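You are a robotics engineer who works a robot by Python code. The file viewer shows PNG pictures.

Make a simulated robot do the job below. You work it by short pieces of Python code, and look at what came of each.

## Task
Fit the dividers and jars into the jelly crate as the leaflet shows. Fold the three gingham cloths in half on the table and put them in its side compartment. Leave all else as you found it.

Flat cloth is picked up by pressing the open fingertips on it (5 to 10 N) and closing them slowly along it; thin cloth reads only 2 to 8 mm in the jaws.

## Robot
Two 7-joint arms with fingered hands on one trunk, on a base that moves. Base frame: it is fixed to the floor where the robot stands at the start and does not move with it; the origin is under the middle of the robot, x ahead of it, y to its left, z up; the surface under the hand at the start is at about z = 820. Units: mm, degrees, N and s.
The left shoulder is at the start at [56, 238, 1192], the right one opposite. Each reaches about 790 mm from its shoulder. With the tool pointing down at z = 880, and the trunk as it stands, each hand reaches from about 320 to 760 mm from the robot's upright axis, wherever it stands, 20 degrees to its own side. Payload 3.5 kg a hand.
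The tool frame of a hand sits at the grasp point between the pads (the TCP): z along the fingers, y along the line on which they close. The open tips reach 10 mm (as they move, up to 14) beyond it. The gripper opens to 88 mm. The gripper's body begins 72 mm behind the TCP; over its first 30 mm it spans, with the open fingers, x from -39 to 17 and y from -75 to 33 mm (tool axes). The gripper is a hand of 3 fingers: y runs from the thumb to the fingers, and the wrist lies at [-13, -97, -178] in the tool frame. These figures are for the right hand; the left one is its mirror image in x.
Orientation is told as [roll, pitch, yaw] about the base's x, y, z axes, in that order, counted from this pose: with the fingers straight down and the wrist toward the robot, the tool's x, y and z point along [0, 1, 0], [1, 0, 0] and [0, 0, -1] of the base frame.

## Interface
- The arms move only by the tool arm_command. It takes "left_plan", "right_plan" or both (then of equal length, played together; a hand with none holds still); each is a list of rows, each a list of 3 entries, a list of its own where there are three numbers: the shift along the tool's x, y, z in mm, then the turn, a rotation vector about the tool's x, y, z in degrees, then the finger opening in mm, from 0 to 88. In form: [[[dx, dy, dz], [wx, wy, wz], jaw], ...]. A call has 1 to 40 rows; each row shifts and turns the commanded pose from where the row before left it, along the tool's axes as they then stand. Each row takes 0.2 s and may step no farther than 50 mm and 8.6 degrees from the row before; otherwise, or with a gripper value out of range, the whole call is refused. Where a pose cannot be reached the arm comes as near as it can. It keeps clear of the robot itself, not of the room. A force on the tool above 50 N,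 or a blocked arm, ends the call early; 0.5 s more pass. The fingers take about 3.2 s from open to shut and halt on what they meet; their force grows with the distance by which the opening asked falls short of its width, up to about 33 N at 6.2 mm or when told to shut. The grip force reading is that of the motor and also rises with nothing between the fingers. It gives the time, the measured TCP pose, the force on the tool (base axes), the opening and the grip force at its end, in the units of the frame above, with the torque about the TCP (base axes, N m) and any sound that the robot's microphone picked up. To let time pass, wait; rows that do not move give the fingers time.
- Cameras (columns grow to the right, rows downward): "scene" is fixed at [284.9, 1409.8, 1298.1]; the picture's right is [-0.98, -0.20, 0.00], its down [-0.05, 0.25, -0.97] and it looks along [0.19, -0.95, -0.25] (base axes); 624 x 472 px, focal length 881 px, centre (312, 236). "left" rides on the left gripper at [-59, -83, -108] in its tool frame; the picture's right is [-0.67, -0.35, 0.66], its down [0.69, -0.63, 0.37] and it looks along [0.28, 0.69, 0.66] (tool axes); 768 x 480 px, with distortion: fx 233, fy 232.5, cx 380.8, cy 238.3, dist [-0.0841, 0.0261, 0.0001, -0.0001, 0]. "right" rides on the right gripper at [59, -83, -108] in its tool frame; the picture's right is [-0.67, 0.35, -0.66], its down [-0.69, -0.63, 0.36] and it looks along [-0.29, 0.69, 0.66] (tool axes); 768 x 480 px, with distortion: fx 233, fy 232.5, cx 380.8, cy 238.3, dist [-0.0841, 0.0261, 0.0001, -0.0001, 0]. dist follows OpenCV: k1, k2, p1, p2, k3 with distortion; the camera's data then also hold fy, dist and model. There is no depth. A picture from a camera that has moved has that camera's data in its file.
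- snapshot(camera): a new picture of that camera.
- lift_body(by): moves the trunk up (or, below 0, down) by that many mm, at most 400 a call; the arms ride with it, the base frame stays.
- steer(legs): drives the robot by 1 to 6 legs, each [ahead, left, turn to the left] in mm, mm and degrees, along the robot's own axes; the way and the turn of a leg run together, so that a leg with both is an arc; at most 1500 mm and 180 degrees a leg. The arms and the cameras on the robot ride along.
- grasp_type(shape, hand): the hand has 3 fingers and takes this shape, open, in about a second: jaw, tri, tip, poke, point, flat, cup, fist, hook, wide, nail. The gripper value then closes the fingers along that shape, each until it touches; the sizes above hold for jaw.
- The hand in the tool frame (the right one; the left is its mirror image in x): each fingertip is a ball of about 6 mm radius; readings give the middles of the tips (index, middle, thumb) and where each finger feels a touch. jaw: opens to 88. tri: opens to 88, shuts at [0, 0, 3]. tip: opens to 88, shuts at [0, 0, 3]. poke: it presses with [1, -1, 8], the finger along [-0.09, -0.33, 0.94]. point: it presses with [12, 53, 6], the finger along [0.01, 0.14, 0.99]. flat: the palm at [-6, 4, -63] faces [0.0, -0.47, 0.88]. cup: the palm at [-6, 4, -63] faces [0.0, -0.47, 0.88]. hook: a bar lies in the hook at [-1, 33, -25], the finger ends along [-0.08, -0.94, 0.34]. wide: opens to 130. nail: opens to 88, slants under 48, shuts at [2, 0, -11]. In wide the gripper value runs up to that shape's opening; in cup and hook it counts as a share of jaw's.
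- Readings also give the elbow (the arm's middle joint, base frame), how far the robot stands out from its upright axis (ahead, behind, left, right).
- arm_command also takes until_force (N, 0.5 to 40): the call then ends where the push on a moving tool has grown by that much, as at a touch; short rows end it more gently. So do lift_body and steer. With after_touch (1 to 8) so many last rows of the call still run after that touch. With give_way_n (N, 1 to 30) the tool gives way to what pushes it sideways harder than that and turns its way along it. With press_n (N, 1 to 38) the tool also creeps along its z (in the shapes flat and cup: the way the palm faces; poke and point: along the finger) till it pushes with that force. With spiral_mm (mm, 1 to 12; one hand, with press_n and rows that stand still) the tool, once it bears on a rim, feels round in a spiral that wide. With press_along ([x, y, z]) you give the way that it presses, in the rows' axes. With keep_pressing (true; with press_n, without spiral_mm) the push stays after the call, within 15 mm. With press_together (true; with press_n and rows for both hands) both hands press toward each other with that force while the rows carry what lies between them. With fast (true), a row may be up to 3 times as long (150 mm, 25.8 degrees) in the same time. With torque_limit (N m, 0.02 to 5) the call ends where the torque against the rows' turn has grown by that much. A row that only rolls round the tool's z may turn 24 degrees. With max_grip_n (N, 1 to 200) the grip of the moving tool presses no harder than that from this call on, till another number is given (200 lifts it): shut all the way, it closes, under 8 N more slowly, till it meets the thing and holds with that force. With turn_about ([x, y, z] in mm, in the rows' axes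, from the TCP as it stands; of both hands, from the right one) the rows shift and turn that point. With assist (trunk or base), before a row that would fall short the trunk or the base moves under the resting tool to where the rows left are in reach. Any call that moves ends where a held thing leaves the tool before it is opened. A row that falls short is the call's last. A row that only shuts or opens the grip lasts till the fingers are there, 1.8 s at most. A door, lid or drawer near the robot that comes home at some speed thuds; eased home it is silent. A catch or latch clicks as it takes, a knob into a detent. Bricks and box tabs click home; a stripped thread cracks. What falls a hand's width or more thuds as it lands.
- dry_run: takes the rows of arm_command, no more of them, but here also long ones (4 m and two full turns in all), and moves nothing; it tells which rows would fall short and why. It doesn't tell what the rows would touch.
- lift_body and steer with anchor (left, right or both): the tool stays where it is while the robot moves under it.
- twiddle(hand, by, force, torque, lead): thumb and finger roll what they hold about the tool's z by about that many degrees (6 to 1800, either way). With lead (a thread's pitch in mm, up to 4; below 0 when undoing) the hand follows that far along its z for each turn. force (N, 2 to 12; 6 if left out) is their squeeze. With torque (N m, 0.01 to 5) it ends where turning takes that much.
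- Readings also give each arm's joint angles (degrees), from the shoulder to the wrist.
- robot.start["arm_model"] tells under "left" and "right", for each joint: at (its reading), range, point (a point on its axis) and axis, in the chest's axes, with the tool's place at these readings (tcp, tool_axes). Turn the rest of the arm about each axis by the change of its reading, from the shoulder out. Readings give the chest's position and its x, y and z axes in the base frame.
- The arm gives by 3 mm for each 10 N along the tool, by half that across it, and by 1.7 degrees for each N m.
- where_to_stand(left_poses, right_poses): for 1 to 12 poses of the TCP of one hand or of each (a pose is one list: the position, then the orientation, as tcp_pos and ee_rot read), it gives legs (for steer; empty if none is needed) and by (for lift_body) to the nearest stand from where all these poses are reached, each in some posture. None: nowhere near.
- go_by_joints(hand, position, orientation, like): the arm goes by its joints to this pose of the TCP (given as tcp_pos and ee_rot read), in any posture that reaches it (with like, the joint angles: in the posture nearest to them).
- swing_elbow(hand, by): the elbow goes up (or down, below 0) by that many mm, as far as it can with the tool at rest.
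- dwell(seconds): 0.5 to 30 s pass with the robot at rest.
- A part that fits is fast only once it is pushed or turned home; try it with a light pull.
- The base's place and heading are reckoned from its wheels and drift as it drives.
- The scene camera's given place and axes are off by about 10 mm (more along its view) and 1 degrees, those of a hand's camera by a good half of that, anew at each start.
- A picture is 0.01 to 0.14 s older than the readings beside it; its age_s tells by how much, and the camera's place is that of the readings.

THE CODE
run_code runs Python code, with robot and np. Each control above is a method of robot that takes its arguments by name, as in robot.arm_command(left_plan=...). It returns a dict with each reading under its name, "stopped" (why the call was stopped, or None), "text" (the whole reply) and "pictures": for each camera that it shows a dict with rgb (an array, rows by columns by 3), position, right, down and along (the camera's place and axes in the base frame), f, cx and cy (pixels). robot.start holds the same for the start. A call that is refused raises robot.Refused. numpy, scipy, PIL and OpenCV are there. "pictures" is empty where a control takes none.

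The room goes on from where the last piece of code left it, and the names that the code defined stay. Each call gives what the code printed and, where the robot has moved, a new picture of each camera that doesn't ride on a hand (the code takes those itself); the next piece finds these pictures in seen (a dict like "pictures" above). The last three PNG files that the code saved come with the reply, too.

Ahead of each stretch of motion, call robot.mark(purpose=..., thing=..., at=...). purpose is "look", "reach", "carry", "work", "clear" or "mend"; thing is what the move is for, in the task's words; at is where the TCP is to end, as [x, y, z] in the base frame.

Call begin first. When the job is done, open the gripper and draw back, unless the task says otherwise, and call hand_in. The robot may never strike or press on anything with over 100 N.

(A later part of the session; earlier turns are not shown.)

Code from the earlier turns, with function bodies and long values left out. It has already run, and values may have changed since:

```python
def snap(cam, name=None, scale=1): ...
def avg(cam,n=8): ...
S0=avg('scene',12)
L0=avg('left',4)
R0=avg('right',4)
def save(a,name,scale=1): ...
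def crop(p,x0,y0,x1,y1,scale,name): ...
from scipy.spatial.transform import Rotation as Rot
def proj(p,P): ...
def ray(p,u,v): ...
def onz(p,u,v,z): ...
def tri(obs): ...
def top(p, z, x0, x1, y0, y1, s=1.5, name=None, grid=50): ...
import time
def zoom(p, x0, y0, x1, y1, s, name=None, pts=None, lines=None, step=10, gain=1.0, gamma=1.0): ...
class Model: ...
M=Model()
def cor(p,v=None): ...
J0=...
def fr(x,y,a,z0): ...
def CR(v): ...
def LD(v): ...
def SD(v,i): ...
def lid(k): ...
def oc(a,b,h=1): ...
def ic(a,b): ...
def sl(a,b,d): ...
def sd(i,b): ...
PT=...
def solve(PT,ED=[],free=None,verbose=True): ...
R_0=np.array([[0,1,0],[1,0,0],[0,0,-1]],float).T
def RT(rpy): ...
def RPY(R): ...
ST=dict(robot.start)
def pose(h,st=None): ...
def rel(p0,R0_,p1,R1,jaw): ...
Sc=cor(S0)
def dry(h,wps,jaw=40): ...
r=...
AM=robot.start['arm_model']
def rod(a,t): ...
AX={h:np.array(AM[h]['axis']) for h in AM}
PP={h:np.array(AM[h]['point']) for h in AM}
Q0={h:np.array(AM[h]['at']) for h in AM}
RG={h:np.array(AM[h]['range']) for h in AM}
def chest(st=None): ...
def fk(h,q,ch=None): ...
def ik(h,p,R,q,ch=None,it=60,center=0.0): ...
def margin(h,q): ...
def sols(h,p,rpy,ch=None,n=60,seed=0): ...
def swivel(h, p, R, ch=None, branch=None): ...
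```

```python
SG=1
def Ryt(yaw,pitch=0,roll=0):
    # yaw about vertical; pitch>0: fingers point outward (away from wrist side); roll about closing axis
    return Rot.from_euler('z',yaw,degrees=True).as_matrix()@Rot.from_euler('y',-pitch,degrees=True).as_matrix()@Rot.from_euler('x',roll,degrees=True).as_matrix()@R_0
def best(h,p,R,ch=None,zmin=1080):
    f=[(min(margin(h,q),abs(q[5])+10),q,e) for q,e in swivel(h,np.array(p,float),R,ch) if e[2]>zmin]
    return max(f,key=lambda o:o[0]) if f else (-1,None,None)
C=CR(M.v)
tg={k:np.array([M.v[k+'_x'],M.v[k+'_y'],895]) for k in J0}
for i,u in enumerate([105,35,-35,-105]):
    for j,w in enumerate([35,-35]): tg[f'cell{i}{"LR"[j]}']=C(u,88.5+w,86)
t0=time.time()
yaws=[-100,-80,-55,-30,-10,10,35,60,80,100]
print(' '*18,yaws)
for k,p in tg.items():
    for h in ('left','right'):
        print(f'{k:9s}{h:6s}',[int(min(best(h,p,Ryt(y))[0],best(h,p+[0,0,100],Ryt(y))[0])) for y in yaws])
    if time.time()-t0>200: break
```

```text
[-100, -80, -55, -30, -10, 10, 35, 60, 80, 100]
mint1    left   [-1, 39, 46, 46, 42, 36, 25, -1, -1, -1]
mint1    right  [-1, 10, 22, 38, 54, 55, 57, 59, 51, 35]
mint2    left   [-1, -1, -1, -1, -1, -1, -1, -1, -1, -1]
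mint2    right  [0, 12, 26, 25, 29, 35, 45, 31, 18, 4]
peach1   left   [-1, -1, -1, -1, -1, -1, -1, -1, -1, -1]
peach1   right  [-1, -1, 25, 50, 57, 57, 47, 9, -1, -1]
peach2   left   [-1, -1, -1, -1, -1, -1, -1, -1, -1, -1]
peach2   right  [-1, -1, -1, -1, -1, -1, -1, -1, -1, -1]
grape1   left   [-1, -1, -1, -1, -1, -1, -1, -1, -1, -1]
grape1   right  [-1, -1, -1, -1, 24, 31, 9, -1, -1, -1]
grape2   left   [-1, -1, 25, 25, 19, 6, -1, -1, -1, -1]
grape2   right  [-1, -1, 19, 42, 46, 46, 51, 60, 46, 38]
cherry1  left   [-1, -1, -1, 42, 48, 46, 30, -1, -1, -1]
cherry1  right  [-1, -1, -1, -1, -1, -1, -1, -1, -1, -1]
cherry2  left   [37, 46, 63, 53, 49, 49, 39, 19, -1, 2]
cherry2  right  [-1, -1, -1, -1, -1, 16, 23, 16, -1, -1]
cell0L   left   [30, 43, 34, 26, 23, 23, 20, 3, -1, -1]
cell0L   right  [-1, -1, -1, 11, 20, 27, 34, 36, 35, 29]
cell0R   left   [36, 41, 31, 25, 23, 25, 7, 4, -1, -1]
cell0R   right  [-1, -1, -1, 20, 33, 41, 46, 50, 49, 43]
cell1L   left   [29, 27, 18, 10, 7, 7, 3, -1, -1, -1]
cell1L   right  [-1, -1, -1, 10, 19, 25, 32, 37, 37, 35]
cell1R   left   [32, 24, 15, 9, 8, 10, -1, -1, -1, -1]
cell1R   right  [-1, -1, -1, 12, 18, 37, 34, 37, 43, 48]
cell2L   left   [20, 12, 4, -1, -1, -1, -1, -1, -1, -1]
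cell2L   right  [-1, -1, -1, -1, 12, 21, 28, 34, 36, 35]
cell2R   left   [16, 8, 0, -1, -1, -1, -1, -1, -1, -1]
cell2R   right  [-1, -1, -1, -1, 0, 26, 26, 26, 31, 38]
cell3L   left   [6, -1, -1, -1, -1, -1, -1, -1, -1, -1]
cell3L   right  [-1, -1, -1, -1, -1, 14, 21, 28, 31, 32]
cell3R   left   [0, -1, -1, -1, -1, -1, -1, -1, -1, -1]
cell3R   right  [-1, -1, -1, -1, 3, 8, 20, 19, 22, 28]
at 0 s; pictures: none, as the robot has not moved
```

```python
ca=M.v['ca']
for roll in (-30,-20,-10,0,10,20):
    row=[]
    for p in [SD(M.v,0)(0,-28,30),SD(M.v,2)(0,-28,30),C(70,60,45),C(0,60,45),C(-70,60,45)]:
        R=Ryt(ca,0,roll); a=best('right',p,R); b=best('right',p+[0,0,70],R)
        row.append((int(a[0]),int(b[0])))
    print(roll,(Ryt(ca,0,roll)@[-13,-97,-178]),row)
for k in ('peach2','cherry1','grape1','cell1L','cell2L','cell3L','cell3R'):
  for pit in (12,25):
    p=tg[k]; print(k,pit,[int(min(best('left',p,Ryt(y,pit))[0],best('left',p+[0,0,100],Ryt(y,pit))[0])) for y in [-130,-100,-80,-55,-30,-10,10]])
```

```text
-30 [-81.5  93.9 160.7] [(36, 30), (59, 53), (9, 14), (7, 12), (3, 7)]
-20 [-86.7  65.3 171.7] [(34, 29), (58, 52), (17, 21), (14, 18), (7, 11)]
-10 [-92.2  35.2 177.6] [(34, 29), (58, 52), (24, 28), (16, 20), (8, 13)]
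0 [-97.8   4.6 178. ] [(36, 30), (59, 53), (29, 26), (11, 16), (-1, 10)]
10 [-103.3  -25.6  173. ] [(38, 32), (61, 55), (25, 25), (8, 6), (-1, -1)]
20 [-108.5  -54.5  162.8] [(41, 35), (53, 58), (20, 24), (6, 7), (-1, -1)]
peach2 12 [-1, -1, -1, -1, 18, 40, 41]
peach2 25 [-1, -1, -1, -1, 34, 37, 52]
cherry1 12 [-1, -1, -1, 31, 51, 56, 51]
cherry1 25 [-1, -1, -1, 28, 30, 56, 52]
grape1 12 [-1, -1, -1, -1, 10, 15, -1]
grape1 25 [-1, -1, -1, -1, 32, 30, -1]
cell1L 12 [0, 22, 28, 15, 4, 0, 1]
cell1L 25 [-1, 10, 29, 14, 0, -1, -1]
cell2L 12 [2, 23, 14, 0, -1, -1, -1]
cell2L 25 [-1, 12, 16, 0, -1, -1, -1]
cell3L 12 [4, 10, 0, -1, -1, -1, -1]
cell3L 25 [-1, 12, 6, -1, -1, -1, -1]
cell3R 12 [14, 3, -1, -1, -1, -1, -1]
cell3R 25 [4, 7, -1, -1, -1, -1, -1]
at 0 s; pictures: none, as the robot has not moved
```

```python
def jpath(h,q0,q1,n=8):
    for t in np.linspace(0,1,n+1):
        q=q0+(q1-q0)*t; p,R,pts,_=fk(h,q); print(f'{t:.2f}',p.round(),RPY(R).round(),'elbow',pts[3].round(),'wrist',pts[5].round())
pR=np.array([560,-345,960.]); RR=Ryt(ca)
for q,e in sorted(swivel('right',pR,RR),key=lambda o:o[0][2])[::3]: print(q.round(),e.round())
qR,_,_=ik('right',pR,RR,[80,62,-100,90,65,-40,70]); print(qR); jpath('right',Q0['right'],qR)
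pL=np.array([420,330,1030.]); RL=Ryt(-80)
for q,e in sorted(swivel('left',pL,RL),key=lambda o:o[0][2])[::3]: print(q.round(),e.round())
qL,_,_=ik('left',pL,RL,[60,70,-70,110,60,-60,10]); print(qL); jpath('left',Q0['left'],qL)
```

```text
[ 120.   65. -146.   99.   67.  -27.   99.] [ 269. -409. 1339.]
[ 111.   72. -130.  100.   71.  -38.   91.] [ 255. -441. 1309.]
[  99.   77. -113.  100.   73.  -47.   87.] [ 244. -464. 1277.]
[ 86.  78. -95. 100.  74. -55.  84.] [ 235. -478. 1246.]
[ 73.  78. -77. 100.  74. -62.  81.] [ 227. -487. 1213.]
[ 60.  75. -59. 100.  74. -71.  78.] [ 221. -491. 1175.]
[ 49.  69. -41.  99.  73. -80.  75.] [ 216. -487. 1131.]
[ 41.  59. -25.  99.  71. -91.  70.] [ 213. -470. 1079.]
[  36.   47.  -10.   99.   66. -103.   65.] [ 215. -435. 1027.]
[  35.   33.    3.   99.   59. -113.   57.] [ 223. -384.  986.]
[  37.   20.   15.   99.   50. -118.   46.] [ 235. -324.  964.]
[  41.    8.   27.   99.   39. -120.   34.] [ 249. -266.  961.]
[  47.   -2.   38.   99.   27. -118.   21.] [ 263. -215.  973.]
[  54.   -9.   50.  100.   15. -113.    8.] [ 276. -173.  996.]
[  63.  -14.   63.  100.    4. -107.   -4.] [ 289. -140. 1026.]
[ 88.1  78.4 -97.7 100.3  73.8 -53.5  84. ]
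0.00 [ 337. -353. 1051.] [-0.  0.  0.] elbow [  44. -417. 1432.] wrist [ 241. -365. 1229.]
0.12 [ 368. -386. 1060.] [ 4. -5. -7.] elbow [  30. -455. 1399.] wrist [ 253. -397. 1227.]
0.25 [ 393. -411. 1056.] [  8.  -7. -13.] elbow [  30. -486. 1362.] wrist [ 269. -423. 1216.]
0.38 [ 418. -424. 1040.] [ 12.  -7. -17.] elbow [  44. -509. 1325.] wrist [ 292. -438. 1198.]
0.50 [ 445. -424. 1017.] [ 14.  -5. -18.] elbow [  71. -523. 1291.] wrist [ 321. -441. 1177.]
0.62 [ 473. -412.  994.] [ 14.  -3. -18.] elbow [ 107. -527. 1265.] wrist [ 355. -431. 1158.]
0.75 [ 502. -391.  974.] [ 11.  -1. -16.] elbow [ 149. -520. 1249.] wrist [ 392. -409. 1143.]
0.88 [ 531. -367.  961.] [  7.  -0. -13.] elbow [ 194. -503. 1244.] wrist [ 429. -378. 1136.]
1.00 [ 560. -345.  960.] [  0.  -0. -10.] elbow [ 236. -476. 1251.] wrist [ 462. -340. 1138.]
[ 112.   95. -120.  104.  162.  -63.  -61.] [ 156.  503. 1305.]
[  97.   97. -102.  105.  159.  -66.  -56.] [ 152.  510. 1287.]
[ 82.  97. -85. 105. 156. -69. -51.] [ 149.  516. 1271.]
[ 68.  96. -67. 105. 154. -72. -47.] [ 147.  520. 1253.]
[ 54.  93. -49. 104. 151. -77. -42.] [ 146.  524. 1230.]
[ 41.  88. -32. 103. 147. -84. -35.] [ 146.  527. 1199.]
[ 33.  80. -17. 103. 143. -94. -26.] [ 150.  523. 1156.]
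[  30.   70.   -5.  103.  141. -108.  -16.] [ 159.  510. 1108.]
[  30.   59.    4.  103.  142. -124.   -5.] [ 173.  487. 1065.]
[  31.   50.   11.  103.  146. -141.    7.] [ 189.  460. 1034.]
[  33.   44.   16.  103.  154. -157.   21.] [ 201.  437. 1017.]
[ 65.8  95.7 -64.6 104.5 153.4 -72.9 -46.2]
0.00 [577.  61. 986.] [ 0. -0.  0.] elbow [ 293.  224. 1006.] wrist [ 480.   73. 1163.]
0.12 [575.  84. 986.] [  6.   2. -17.] elbow [ 304.  276. 1024.] wrist [ 486.  105. 1166.]
0.25 [565. 114. 982.] [ 11.   6. -34.] elbow [ 306.  327. 1048.] wrist [ 489.  140. 1169.]
0.38 [548. 150. 978.] [ 12.  11. -48.] elbow [ 300.  374. 1077.] wrist [ 490.  180. 1171.]
0.50 [525. 190. 977.] [  9.  15. -61.] elbow [ 285.  417. 1110.] wrist [ 488.  223. 1173.]
0.62 [498. 230. 980.] [  5.  16. -71.] elbow [ 262.  455. 1146.] wrist [ 481.  271. 1178.]
0.75 [469. 267. 990.] [  1.  13. -78.] elbow [ 231.  485. 1182.] wrist [ 467.  322. 1185.]
0.88 [ 442.  300. 1007.] [ -1.   7. -81.] elbow [ 192.  507. 1217.] wrist [ 446.  375. 1195.]
1.00 [ 420.  330. 1030.] [  0.  -0. -80.] elbow [ 147.  521. 1250.] wrist [ 416.  428. 1208.]
at 0 s; pictures: none, as the robot has not moved
```

```python
def camtool(p0,h,st):
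    p,R=pose(h,st); return dict(t=R.T@(p0['position']-p),A=R.T@np.stack([p0['right'],p0['down'],p0['along']],1))
CT={'left':camtool(L0,'left',robot.start),'right':camtool(R0,'right',robot.start)}
def vcam(h,p,R):
    q=dict(L0 if h=='left' else R0); q['position']=p+R@CT[h]['t']; q['right'],q['down'],q['along']=(R@CT[h]['A']).T; return q
def box(F,u0,u1,w0,w1,h0,h1):
    r=[[F(u0,w0,h),F(u1,w0,h),F(u1,w1,h),F(u0,w1,h),F(u0,w0,h)] for h in (h0,h1)]
    return r+[[F(u,w,h0),F(u,w,h1)] for u in (u0,u1) for w in (w0,w1)]
def circ(c,r,n=24): return [np.array(c)+[r*np.cos(t),r*np.sin(t),0] for t in np.linspace(0,2*np.pi,n+1)]
def crate_lines(v=None):
    v=v or M.v; C=CR(v); a,b,H=v['cLu']/2,v['cLv']/2,v['cH']; ai,bi=a-v['cte'],b-v['cts']
    L=box(C,-a,a,-b,b,2,H)+box(C,-ai,ai,v['pv']+v['pt']/2,bi,v['cfl'],H)+box(C,-ai,ai,-bi,v['pv']-v['pt']/2,v['cfl'],H)
    for s in (1,-1): L.append([sl(s,-1,0)(v),sl(s,-1,1)(v),sl(s,1,1)(v),sl(s,1,0)(v)])
    return L
def div_lines(v=None):
    v=v or M.v
    L=box(LD(v),-v['Lt']/2,v['Lt']/2,-v['LL']/2,v['LL']/2,0,v['LH'])
    for i in range(3): L+=box(SD(v,i),-v['St']/2,v['St']/2,-v['SL']/2,v['SL']/2,0,v['SH'])
    return L
def jar_lines(v=None,ks=None):
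    v=v or M.v; L=[]
    for k in ks or J0:
        c=lid(k)(v); L+=[circ(c,v['lR']),circ(c-[0,0,v['jH']],v['jR'])]
    return L
pL=np.array([420,325,1030.]); RL=Ryt(-68)
zoom(cor(vcam('left',pL,RL)),0,0,768,480,1.5,'a.png',lines=crate_lines()+div_lines()+jar_lines(),step=0)
zoom(cor(vcam('right',pR,RR)),0,0,768,480,1.5,'b.png',lines=crate_lines()+div_lines()+jar_lines(),step=0)
qL,_,_=ik('left',pL,RL,qL); print(qL)
```

```text
[ 65.6  99.  -65.4 110.1 145.9 -61.9 -36.7]
at 0 s; pictures: a.png, b.png
```

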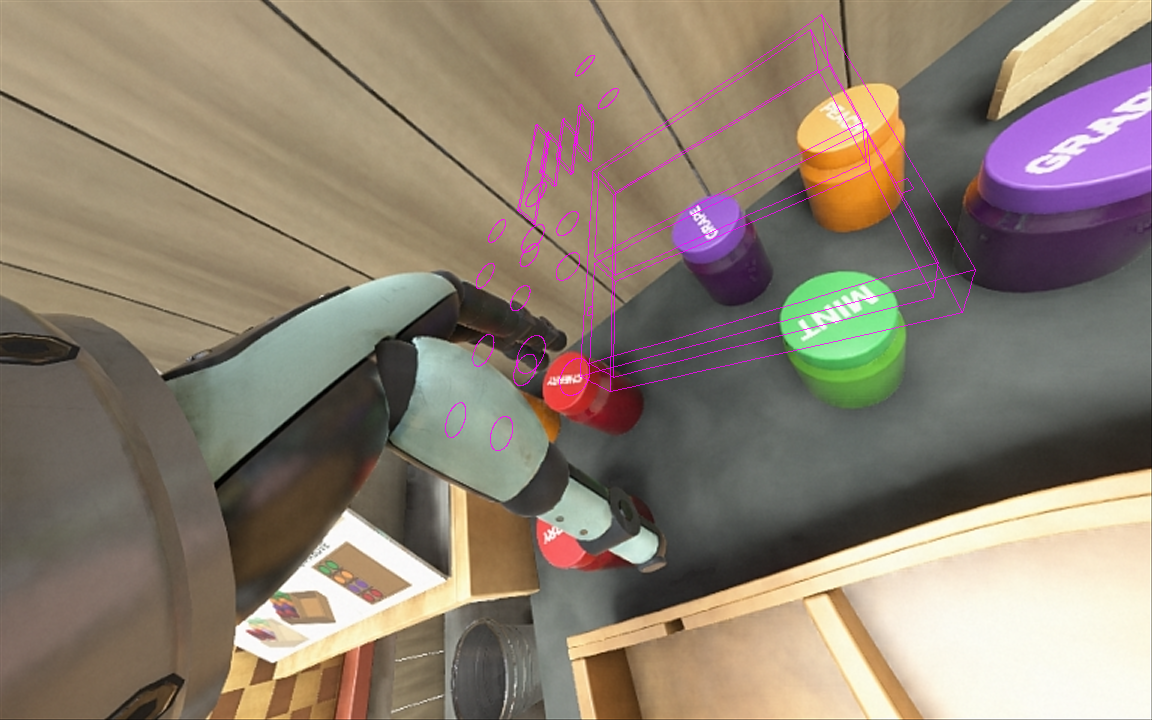

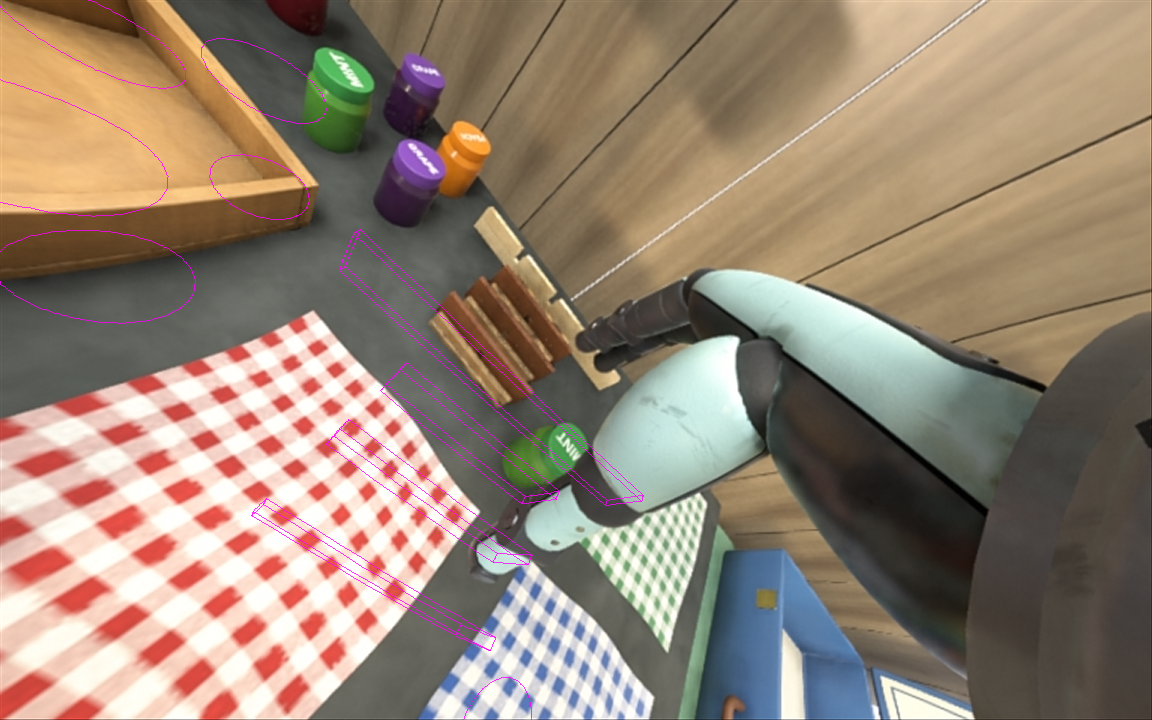

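```python
PICS={}
def upd(r,show=True):
    global ST
    ST={**ST,**{k:v for k,v in r.items() if k not in('pictures','text')}}
    if show:
        print('t',r.get('time'),'stopped:',r.get('stopped'))
        for h in ('left','right'):
            if h+'_tcp_pos' in r: print(' ',h,r[h+'_tcp_pos'],r[h+'_ee_rot'],'F',r[h+'_ft_force'],'gap',r[h+'_finger_gap'],'gf',r[h+'_gripper_force'],'q',np.round(r[h+'_joint angles']),'elb',r[h+'_elbow'])
        known=('time','left_','right_','trunk travel','robot x','stands out','chest')
        for ln in r['text'].split('\n'):
            if not ln.startswith(known) or 'touch' in ln: print('  >',ln)
    return r
STAND=0
def pic(cam,name,n=3):
    rs=[robot.snapshot(camera=cam) for i in range(n)]
    ps=[r['pictures'][cam] for r in rs]
    p=dict(ps[-1]); p['rgb']=np.mean([q['rgb'].astype(float) for q in ps],0).round().astype(np.uint8); p['cam']=cam; p['name']=name
    p['st']=dict(ST); p['stand']=STAND; p['base']=np.array(list(ST['robot x, y, heading'][:2])+[0.])
    PICS[name]=p; return p
robot.mark(purpose='clear',thing='jelly crate',at=pL.tolist())
r=upd(robot.go_by_joints(hand='left',position=pL.tolist(),orientation=RPY(RL).tolist(),like=qL.tolist()))
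robot.mark(purpose='reach',thing='long divider',at=[622,-385,860])
r=upd(robot.go_by_joints(hand='right',position=pR.tolist(),orientation=RPY(RR).tolist(),like=qR.tolist()))
print(r['text'])
L1=pic('left','L1'); R1=pic('right','R1'); S1=pic('scene','S1')
zoom(cor(L1),0,0,768,480,2,'a.png',lines=crate_lines()+div_lines()+jar_lines(),step=0)
zoom(cor(R1),0,0,768,480,2,'b.png',lines=crate_lines()+div_lines()+jar_lines(),step=0)
```

```text
t 2.7 stopped: None
  left [421.9, 325.7, 1028.0] [0.1, 0.1, -68.1] F [-1.0, 0.7, 1.0] gap 87.8 gf 0.1 q [ 68.  99. -68. 110. 146. -62. -37.] elb [133.0, 523.0, 1261.0]
  right [340.0, -352.4, 1049.3] [0.0, 0.2, 0.0] F [2.1, 0.4, 1.4] gap 87.8 gf 0.1 q [ 15. 147. -30. 144.  66. -16.  83.] elb [45.0, -416.0, 1432.0]
t 5.4 stopped: None
  left [421.3, 325.7, 1028.4] [0.0, 0.2, -68.2] F [-1.6, 0.2, 0.5] gap 87.8 gf 0.1 q [ 68.  99. -68. 110. 146. -62. -37.] elb [131.0, 523.0, 1262.0]
  right [560.4, -344.8, 959.4] [0.2, 0.1, -10.3] F [1.1, -0.2, -0.1] gap 87.8 gf 0.0 q [ 86.  79. -95. 101.  74. -55.  84.] elb [232.0, -480.0, 1247.0]
time: 5.4
left_tcp_pos: [421.3, 325.7, 1028.4]
left_ee_rot: [0.0, 0.2, -68.2]
left_ft_force: [-1.6, 0.2, 0.5]
left_moment: [-0.23, -0.16, 0.07]
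left_finger_gap: 87.8
left_gripper_force: 0.1
left_shape: jaw
left_fingertips: [[-4.6, 49.3, 2.2], [9.4, 49.7, 2.6], [0.1, -50.1, 1.9]]
left_joint angles: [67.6, 99.4, -67.6, 110.5, 146.0, -61.5, -37.2]
left_elbow: [131.0, 523.0, 1262.0]
right_tcp_pos: [560.4, -344.8, 959.4]
right_ee_rot: [0.2, 0.1, -10.3]
right_ft_force: [1.1, -0.2, -0.1]
right_moment: [-0.15, 0.06, 0.05]
right_finger_gap: 87.8
right_gripper_force: 0.0
right_shape: jaw
right_fingertips: [[5.4, 48.4, 1.7], [-8.7, 49.6, 2.8], [0.1, -50.1, 0.6]]
right_joint angles: [86.0, 79.1, -94.7, 101.0, 74.0, -54.7, 83.6]
right_elbow: [232.0, -480.0, 1247.0]
trunk travel left (down, up): [-265.0, 190.0]
robot x, y, heading: [-1.3, -2.0, 0.0]
stands out: [620.0, 230.0, 590.0, 560.0]
chest position: [2.3, 0.4, 1189.1]
chest axes: [[0.9951, 0.0001, -0.099], [-0.0001, 1.0, -0.0003], [0.099, 0.0003, 0.9951]]
at 5 s; pictures: scene, a.png, b.png
```

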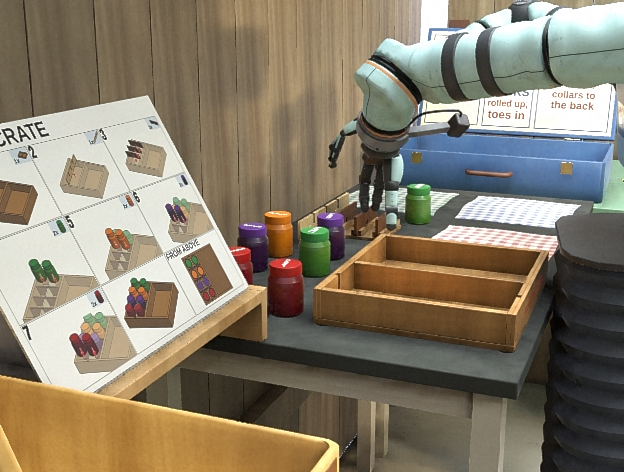

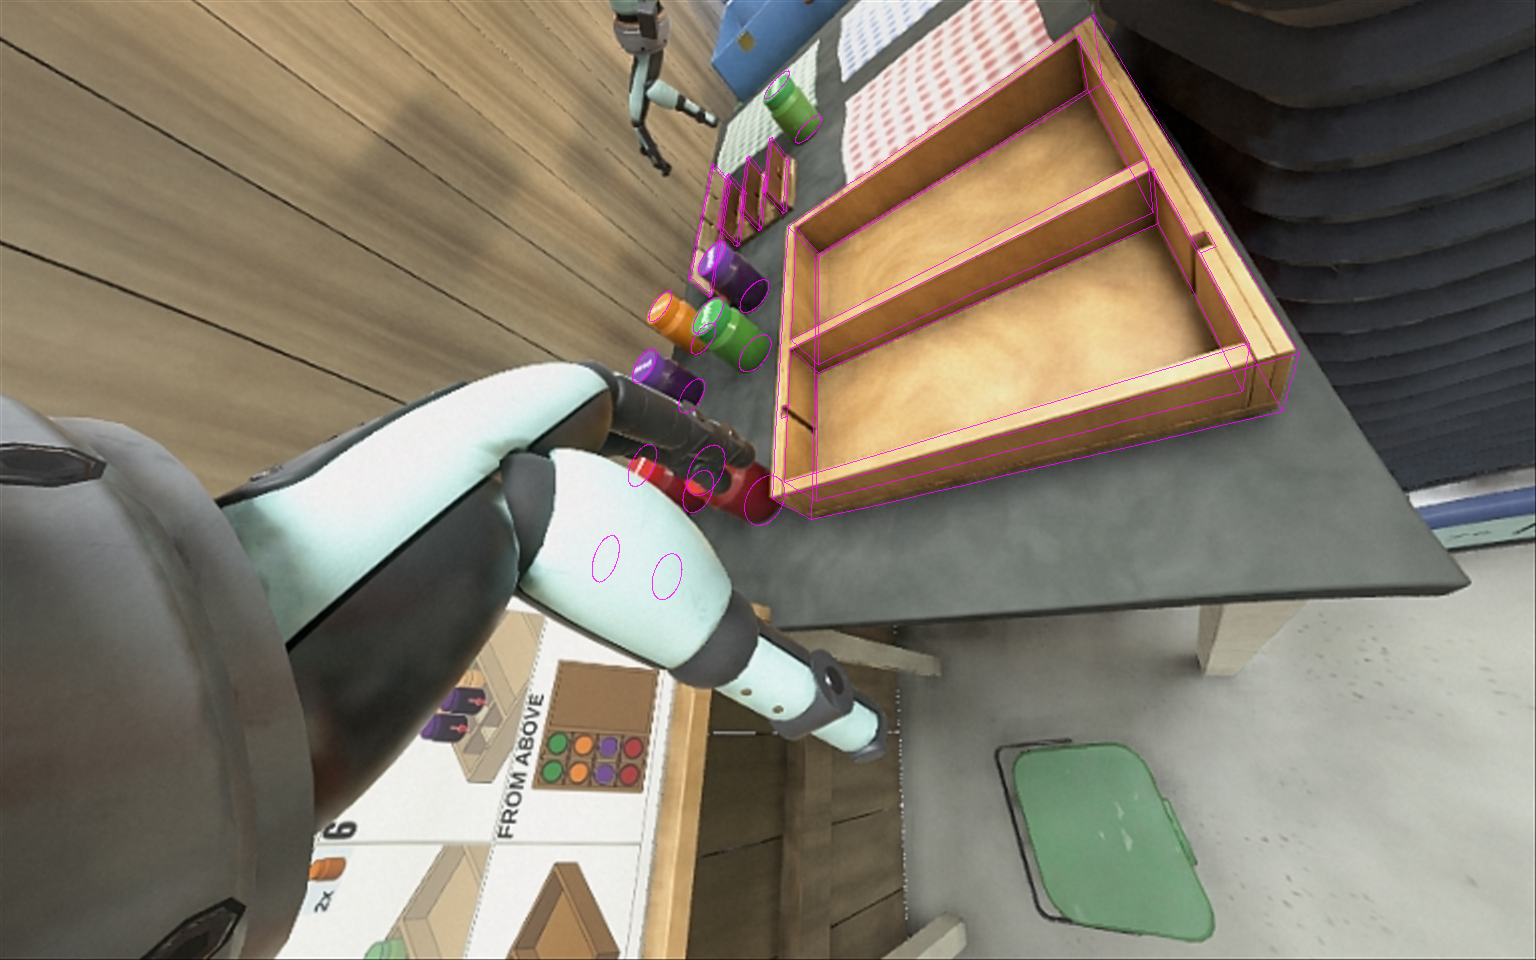

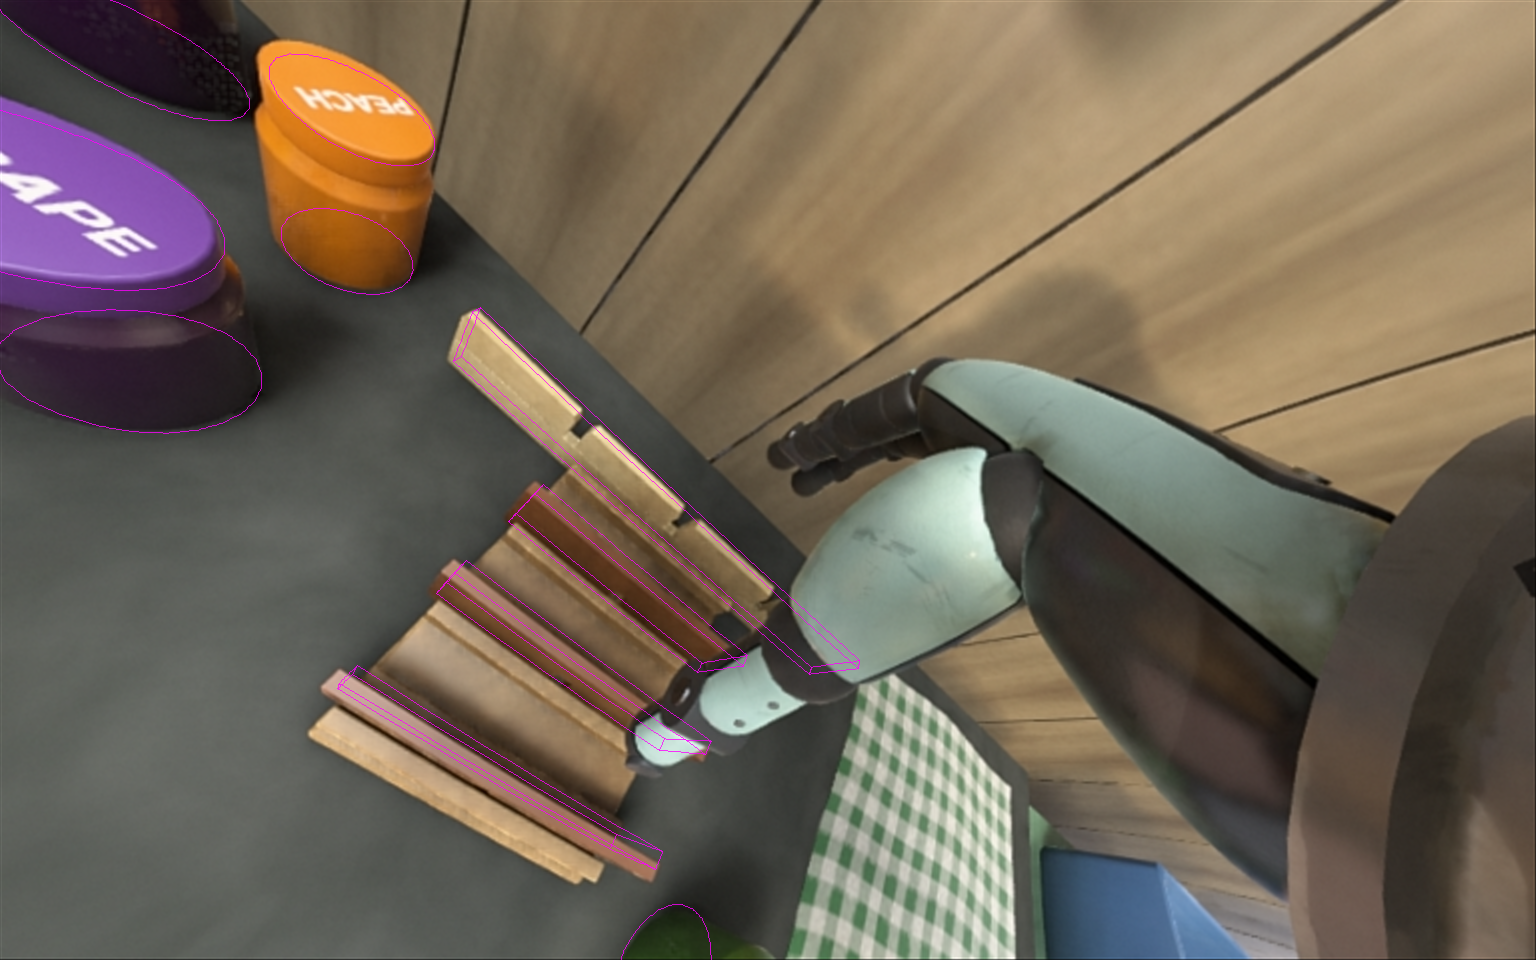

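```python
zoom(R1,140,140,400,450,4.5,'a.png',gamma=0.8)
zoom(L1,520,0,670,220,6,'b.png',gamma=0.9)
zoom(L1,310,30,450,270,6,'c.png',gamma=0.9)
```

```text
at 5 s; pictures: a.png, b.png, c.png
```

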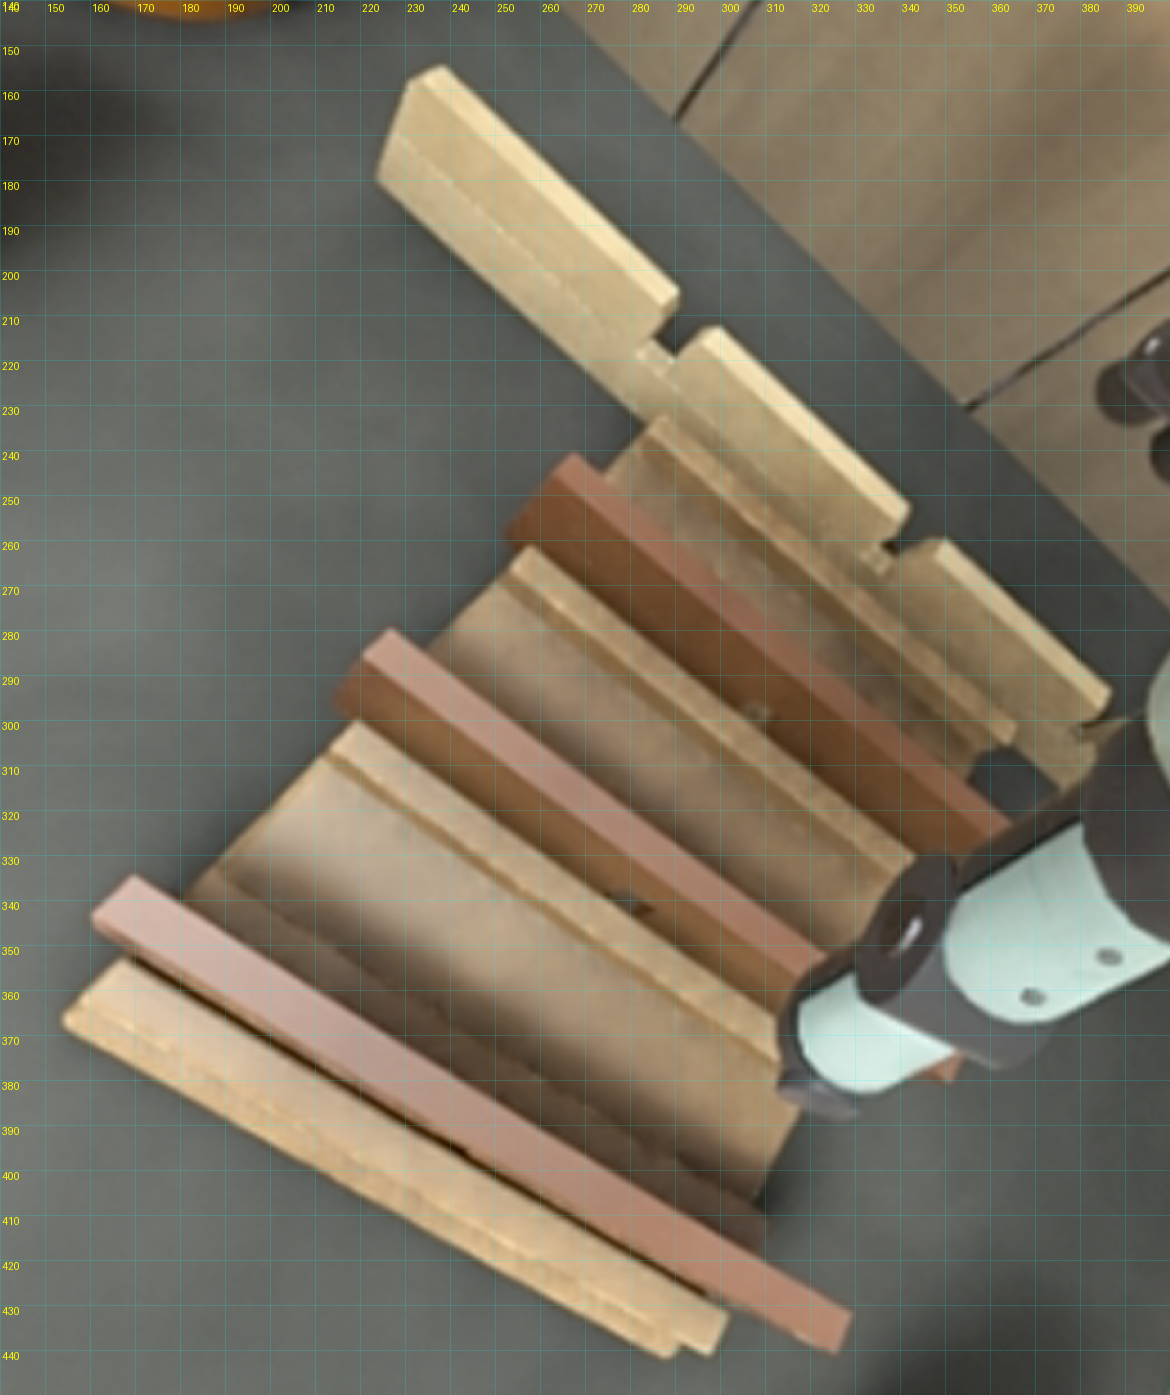

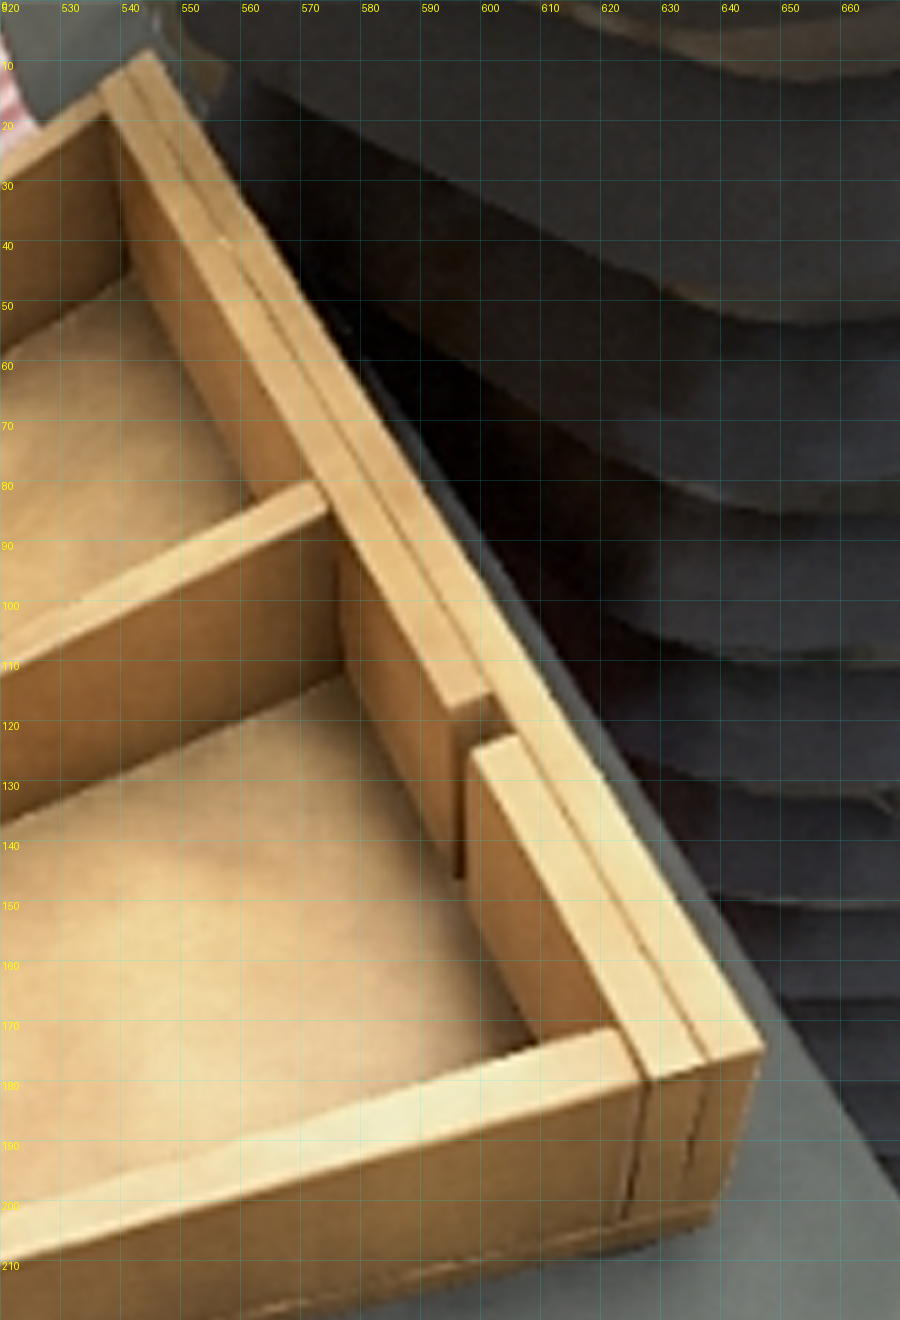

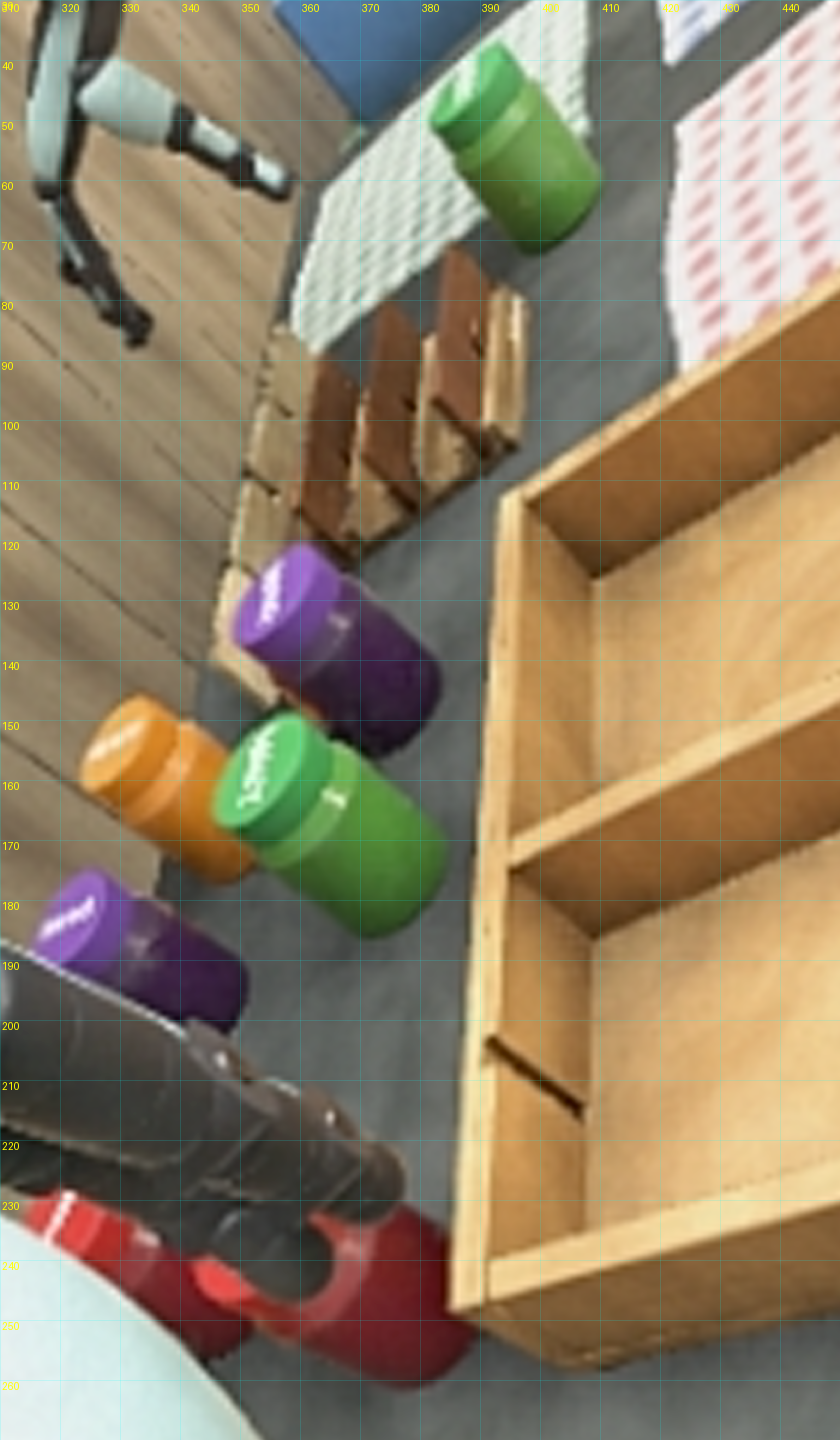

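```python
M.add('np',70,3); M.add('nw',11,3)
def sdc(i,a,b,h=1): return lambda v: SD(v,i)(a*v['St']/2,b*v['SL']/2,v['SH']*h)
def ntc(k,a,b): return lambda v: LD(v)(a*v['Lt']/2,k*v['np']+b*v['nw']/2,v['LH'])
def icf(a,b): return lambda v: CR(v)(a*(v['cLu']/2-v['cte']),b*(v['cLv']/2-v['cts']),v['cfl'])
def par(a,b,top=1): return lambda v: CR(v)(a*(v['cLu']/2-v['cte']),v['pv']+b*v['pt']/2,v['pH'] if top else v['cfl'])
def tipw(h,i,st):
    p,R=pose(h,st); return p+R@np.array(st[h+'_fingertips'][i])
PT+=[(R1,sdc(0,1,1),170,334.3),(R1,sdc(0,-1,1),160.3,343.3),(R1,sdc(0,1,-1),329.5,432.3),(R1,sdc(0,-1,-1),325.5,441),
(R1,sdc(1,1,1),227,279.5),(R1,sdc(1,-1,1),220.3,285.3),(R1,sdc(1,-1,-1),351,380.3),(R1,sdc(2,1,1),267.5,240.7),(R1,sdc(2,-1,1),262.3,245.3),(R1,sdc(2,-1,1,0),252,258),(R1,sdc(1,-1,1,0),213.5,295.7),
(R1,lambda v:LD(v)(-v['Lt']/2,v['LL']/2,0),223.5,180),(R1,ntc(1,1,1),291,204.7),(R1,ntc(1,1,-1),299.8,212.3),(R1,ntc(0,1,1),342.3,252.8),(R1,ntc(0,1,-1),350,260),(R1,ntc(-1,1,1),386.8,294),
(R0,ntc(1,1,1),349.2,165),(R0,ntc(1,1,-1),352.7,169.2),(R0,ntc(0,1,1),371,193.8),(R0,ntc(0,1,-1),374.5,198.3),
(L1,oc(-1,-1),545,8),(L1,ic(-1,-1),538,18.5),(L1,icf(-1,-1),541.8,45.5),(L1,oc(-1,1),647.5,174.5),(L1,ic(-1,1),622.5,171),(L1,oc(-1,1,0),638.3,203.5,1.5),
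(L1,par(-1,-1),572,80),(L1,par(-1,1),575,85),(L1,par(-1,1,0),577.3,112.3),(L1,sl(-1,-1,0),595.3,118),(L1,sl(-1,1,0),598.5,124.7),(L1,sl(-1,-1,1),602.3,115.3),(L1,sl(-1,1,1),606.3,122),
(L1,oc(1,-1),393.5,112.3),(L1,ic(1,-1),397.5,113.5),(L1,icf(1,-1),408.8,126.3),(L1,par(1,1),394.8,174),(L1,par(1,1,0),409,186.3),(L1,oc(1,1),384.8,248.5),(L1,ic(1,1),391,241.3),
(L1,lid('mint2'),387.5,44.7),(L1,lid('grape2'),355.3,129.5),(L1,lid('mint1'),352.7,158.5),(L1,lid('peach1'),329.3,154),(L1,lid('grape1'),320.5,182.5),
(L1,(lambda P:(lambda v:P))(tipw('right',2,L1['st'])),355.8,60.2,1.0)]
for n in ('L0','R0','L1','R1'):
    eval(n)['id']=n
def addpic(p,st=0.5,sr=0.1):
    n=p['id']=p.get('name') or p['id']
    for a in 'xyz': M.add(f'{n}_{a}',0,st); M.add(f'{n}_r{a}',0,sr)
for p in (L0,R0,L1,R1): addpic(p)
s=solve(PT); rr=s.fun[:2*len(PT)].reshape(-1,2)*0.6; print([(i,rr[i]) for i in range(len(PT)) if np.abs(rr[i]).max()>0.8])
```

```text
scene_tx=-4.1(3.8) scene_rx=-0.9(0.1) scene_ty=-0.7(2.7) scene_ry=-0.0(0.2) scene_tz=3.7(4.1) scene_rz=-0.1(0.1) left_tx=-3.1(1.2) left_rx=0.1(0.2) left_ty=3.9(1.4) left_ry=0.2(0.1) left_tz=7.0(1.1) left_rz=-0.6(0.1) right_tx=1.1(1.7) right_rx=0.3(0.2) right_ty=1.4(1.8) right_ry=-0.0(0.2) right_tz=10.6(1.6) right_rz=0.0(0.2) zt=821.9(1.3) cx=359.9(0.9) cy=58.5(1.4) ca=-10.3(0.2) cLu=296.6(1.0) cLv=334.0(1.2) cH=56.2(0.7) cte=11.9(0.3) cts=11.2(0.5) slot_v=88.6(0.5) slot_w=10.7(0.5) slot_d=6.4(0.3) pv=15.2(0.5) pt=10.5(0.5) pH=55.3(0.9) cfl=11.6(1.0) jH=77.7(0.9) jR=26.0(4.0) lR=24.0(4.0) lH=16.0(5.0) Lx=624.8(1.5) Ly=-358.8(1.8) La=-10.5(0.3) LL=283.9(1.5) LH=40.4(0.9) Lt=5.6(0.6) Lz=7.0(1.1) SL=131.6(0.8) SH=39.1(1.0) St=5.8(0.3) mint1_x=583.1(1.0) mint1_y=-48.3(1.4) mint2_x=438.3(1.8) mint2_y=-448.5(2.3) peach1_x=673.7(1.3) peach1_y=-148.8(1.5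) peach2_x=735.0(30.0) peach2_y=190.0(30.0) grape1_x=696.6(1.2) grape1_y=-53.0(1.4) grape2_x=575.6(1.3) grape2_y=-153.6(1.7) cherry1_x=682.9(1.1) cherry1_y=102.3(1.3) cherry2_x=588.3(1.4) cherry2_y=152.7(3.6) S0x=492.5(1.4) S0y=-334.9(1.8) S0a=-10.4(0.2) S1x=537.0(1.4) S1y=-342.8(1.8) S1a=-10.4(0.3) S2x=581.0(1.6) S2y=-350.7(1.8) S2a=-10.7(0.6) np=69.8(0.6) nw=11.1(0.5) L0_x=0.1(0.5) L0_rx=0.0(0.1) L0_y=0.1(0.5) L0_ry=-0.0(0.1) L0_z=0.2(0.5) L0_rz=0.1(0.1) R0_x=-0.0(0.5) R0_rx=-0.0(0.1) R0_y=0.0(0.5) R0_ry=-0.0(0.1) R0_z=0.0(0.5) R0_rz=0.0(0.1) L1_x=-0.0(0.5) L1_rx=-0.0(0.1) L1_y=0.0(0.5) L1_ry=0.0(0.1) L1_z=-0.2(0.5) L1_rz=-0.1(0.1) R1_x=0.1(0.5) R1_rx=0.0(0.1) R1_y=-0.1(0.5) R1_ry=-0.0(0.1) R1_z=-0.1(0.5) R1_rz=0.0(0.1)
[(8, array([-0.7,  1.7])), (17, array([-0.8,  0.4])), (25, array([0.9, 0.4])), (26, array([0.4, 0.9])), (53, array([-0.3, -0.9])), (64, array([-1.1,  1.2])), (85, array([-0.8,  0.7])), (89, array([-0.4,  0.8])), (95, array([ 0.2, -0.9])), (100, array([0.9, 0.5]))]
at 5 s; pictures: none, as the robot has not moved
```

```python
for h in ('left','right'): M.pr[h+'_tz']=(0,8)
s=solve(PT,verbose=False); print({k:round(M.v[k],2) for k in M.v if k.startswith(('left_','right_','zt'))})
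def tipcirc(p,h,r=6):
    L=[]; c=cor(p)
    for i in range(3):
        P=tipw(h,i,p['st']); d=P-c['position']; d/=np.linalg.norm(d); a=np.cross(d,[0,0,1]); a/=np.linalg.norm(a); b=np.cross(d,a)
        L.append([P+r*(a*np.cos(t)+b*np.sin(t)) for t in np.linspace(0,2*np.pi,25)])
    return L
zoom(cor(R1),290,190,450,400,5,'a.png',lines=tipcirc(R1,'right'),gamma=0.7)
zoom(cor(L1),320,190,480,400,5,'b.png',lines=tipcirc(L1,'left'),gamma=0.7)
zoom(cor(S1),315,100,435,240,8,'c.png',lines=tipcirc(S1,'left')+tipcirc(S1,'right'),gamma=0.7)
```

```text
{'left_tx': -2.88, 'left_rx': 0.05, 'left_ty': 3.74, 'left_ry': 0.17, 'left_tz': 7.5, 'left_rz': -0.58, 'right_tx': 1.05, 'right_rx': 0.35, 'right_ty': 1.38, 'right_ry': -0.07, 'right_tz': 11.48, 'right_rz': 0.01, 'zt': 821.64}
at 5 s; pictures: a.png, b.png, c.png
```

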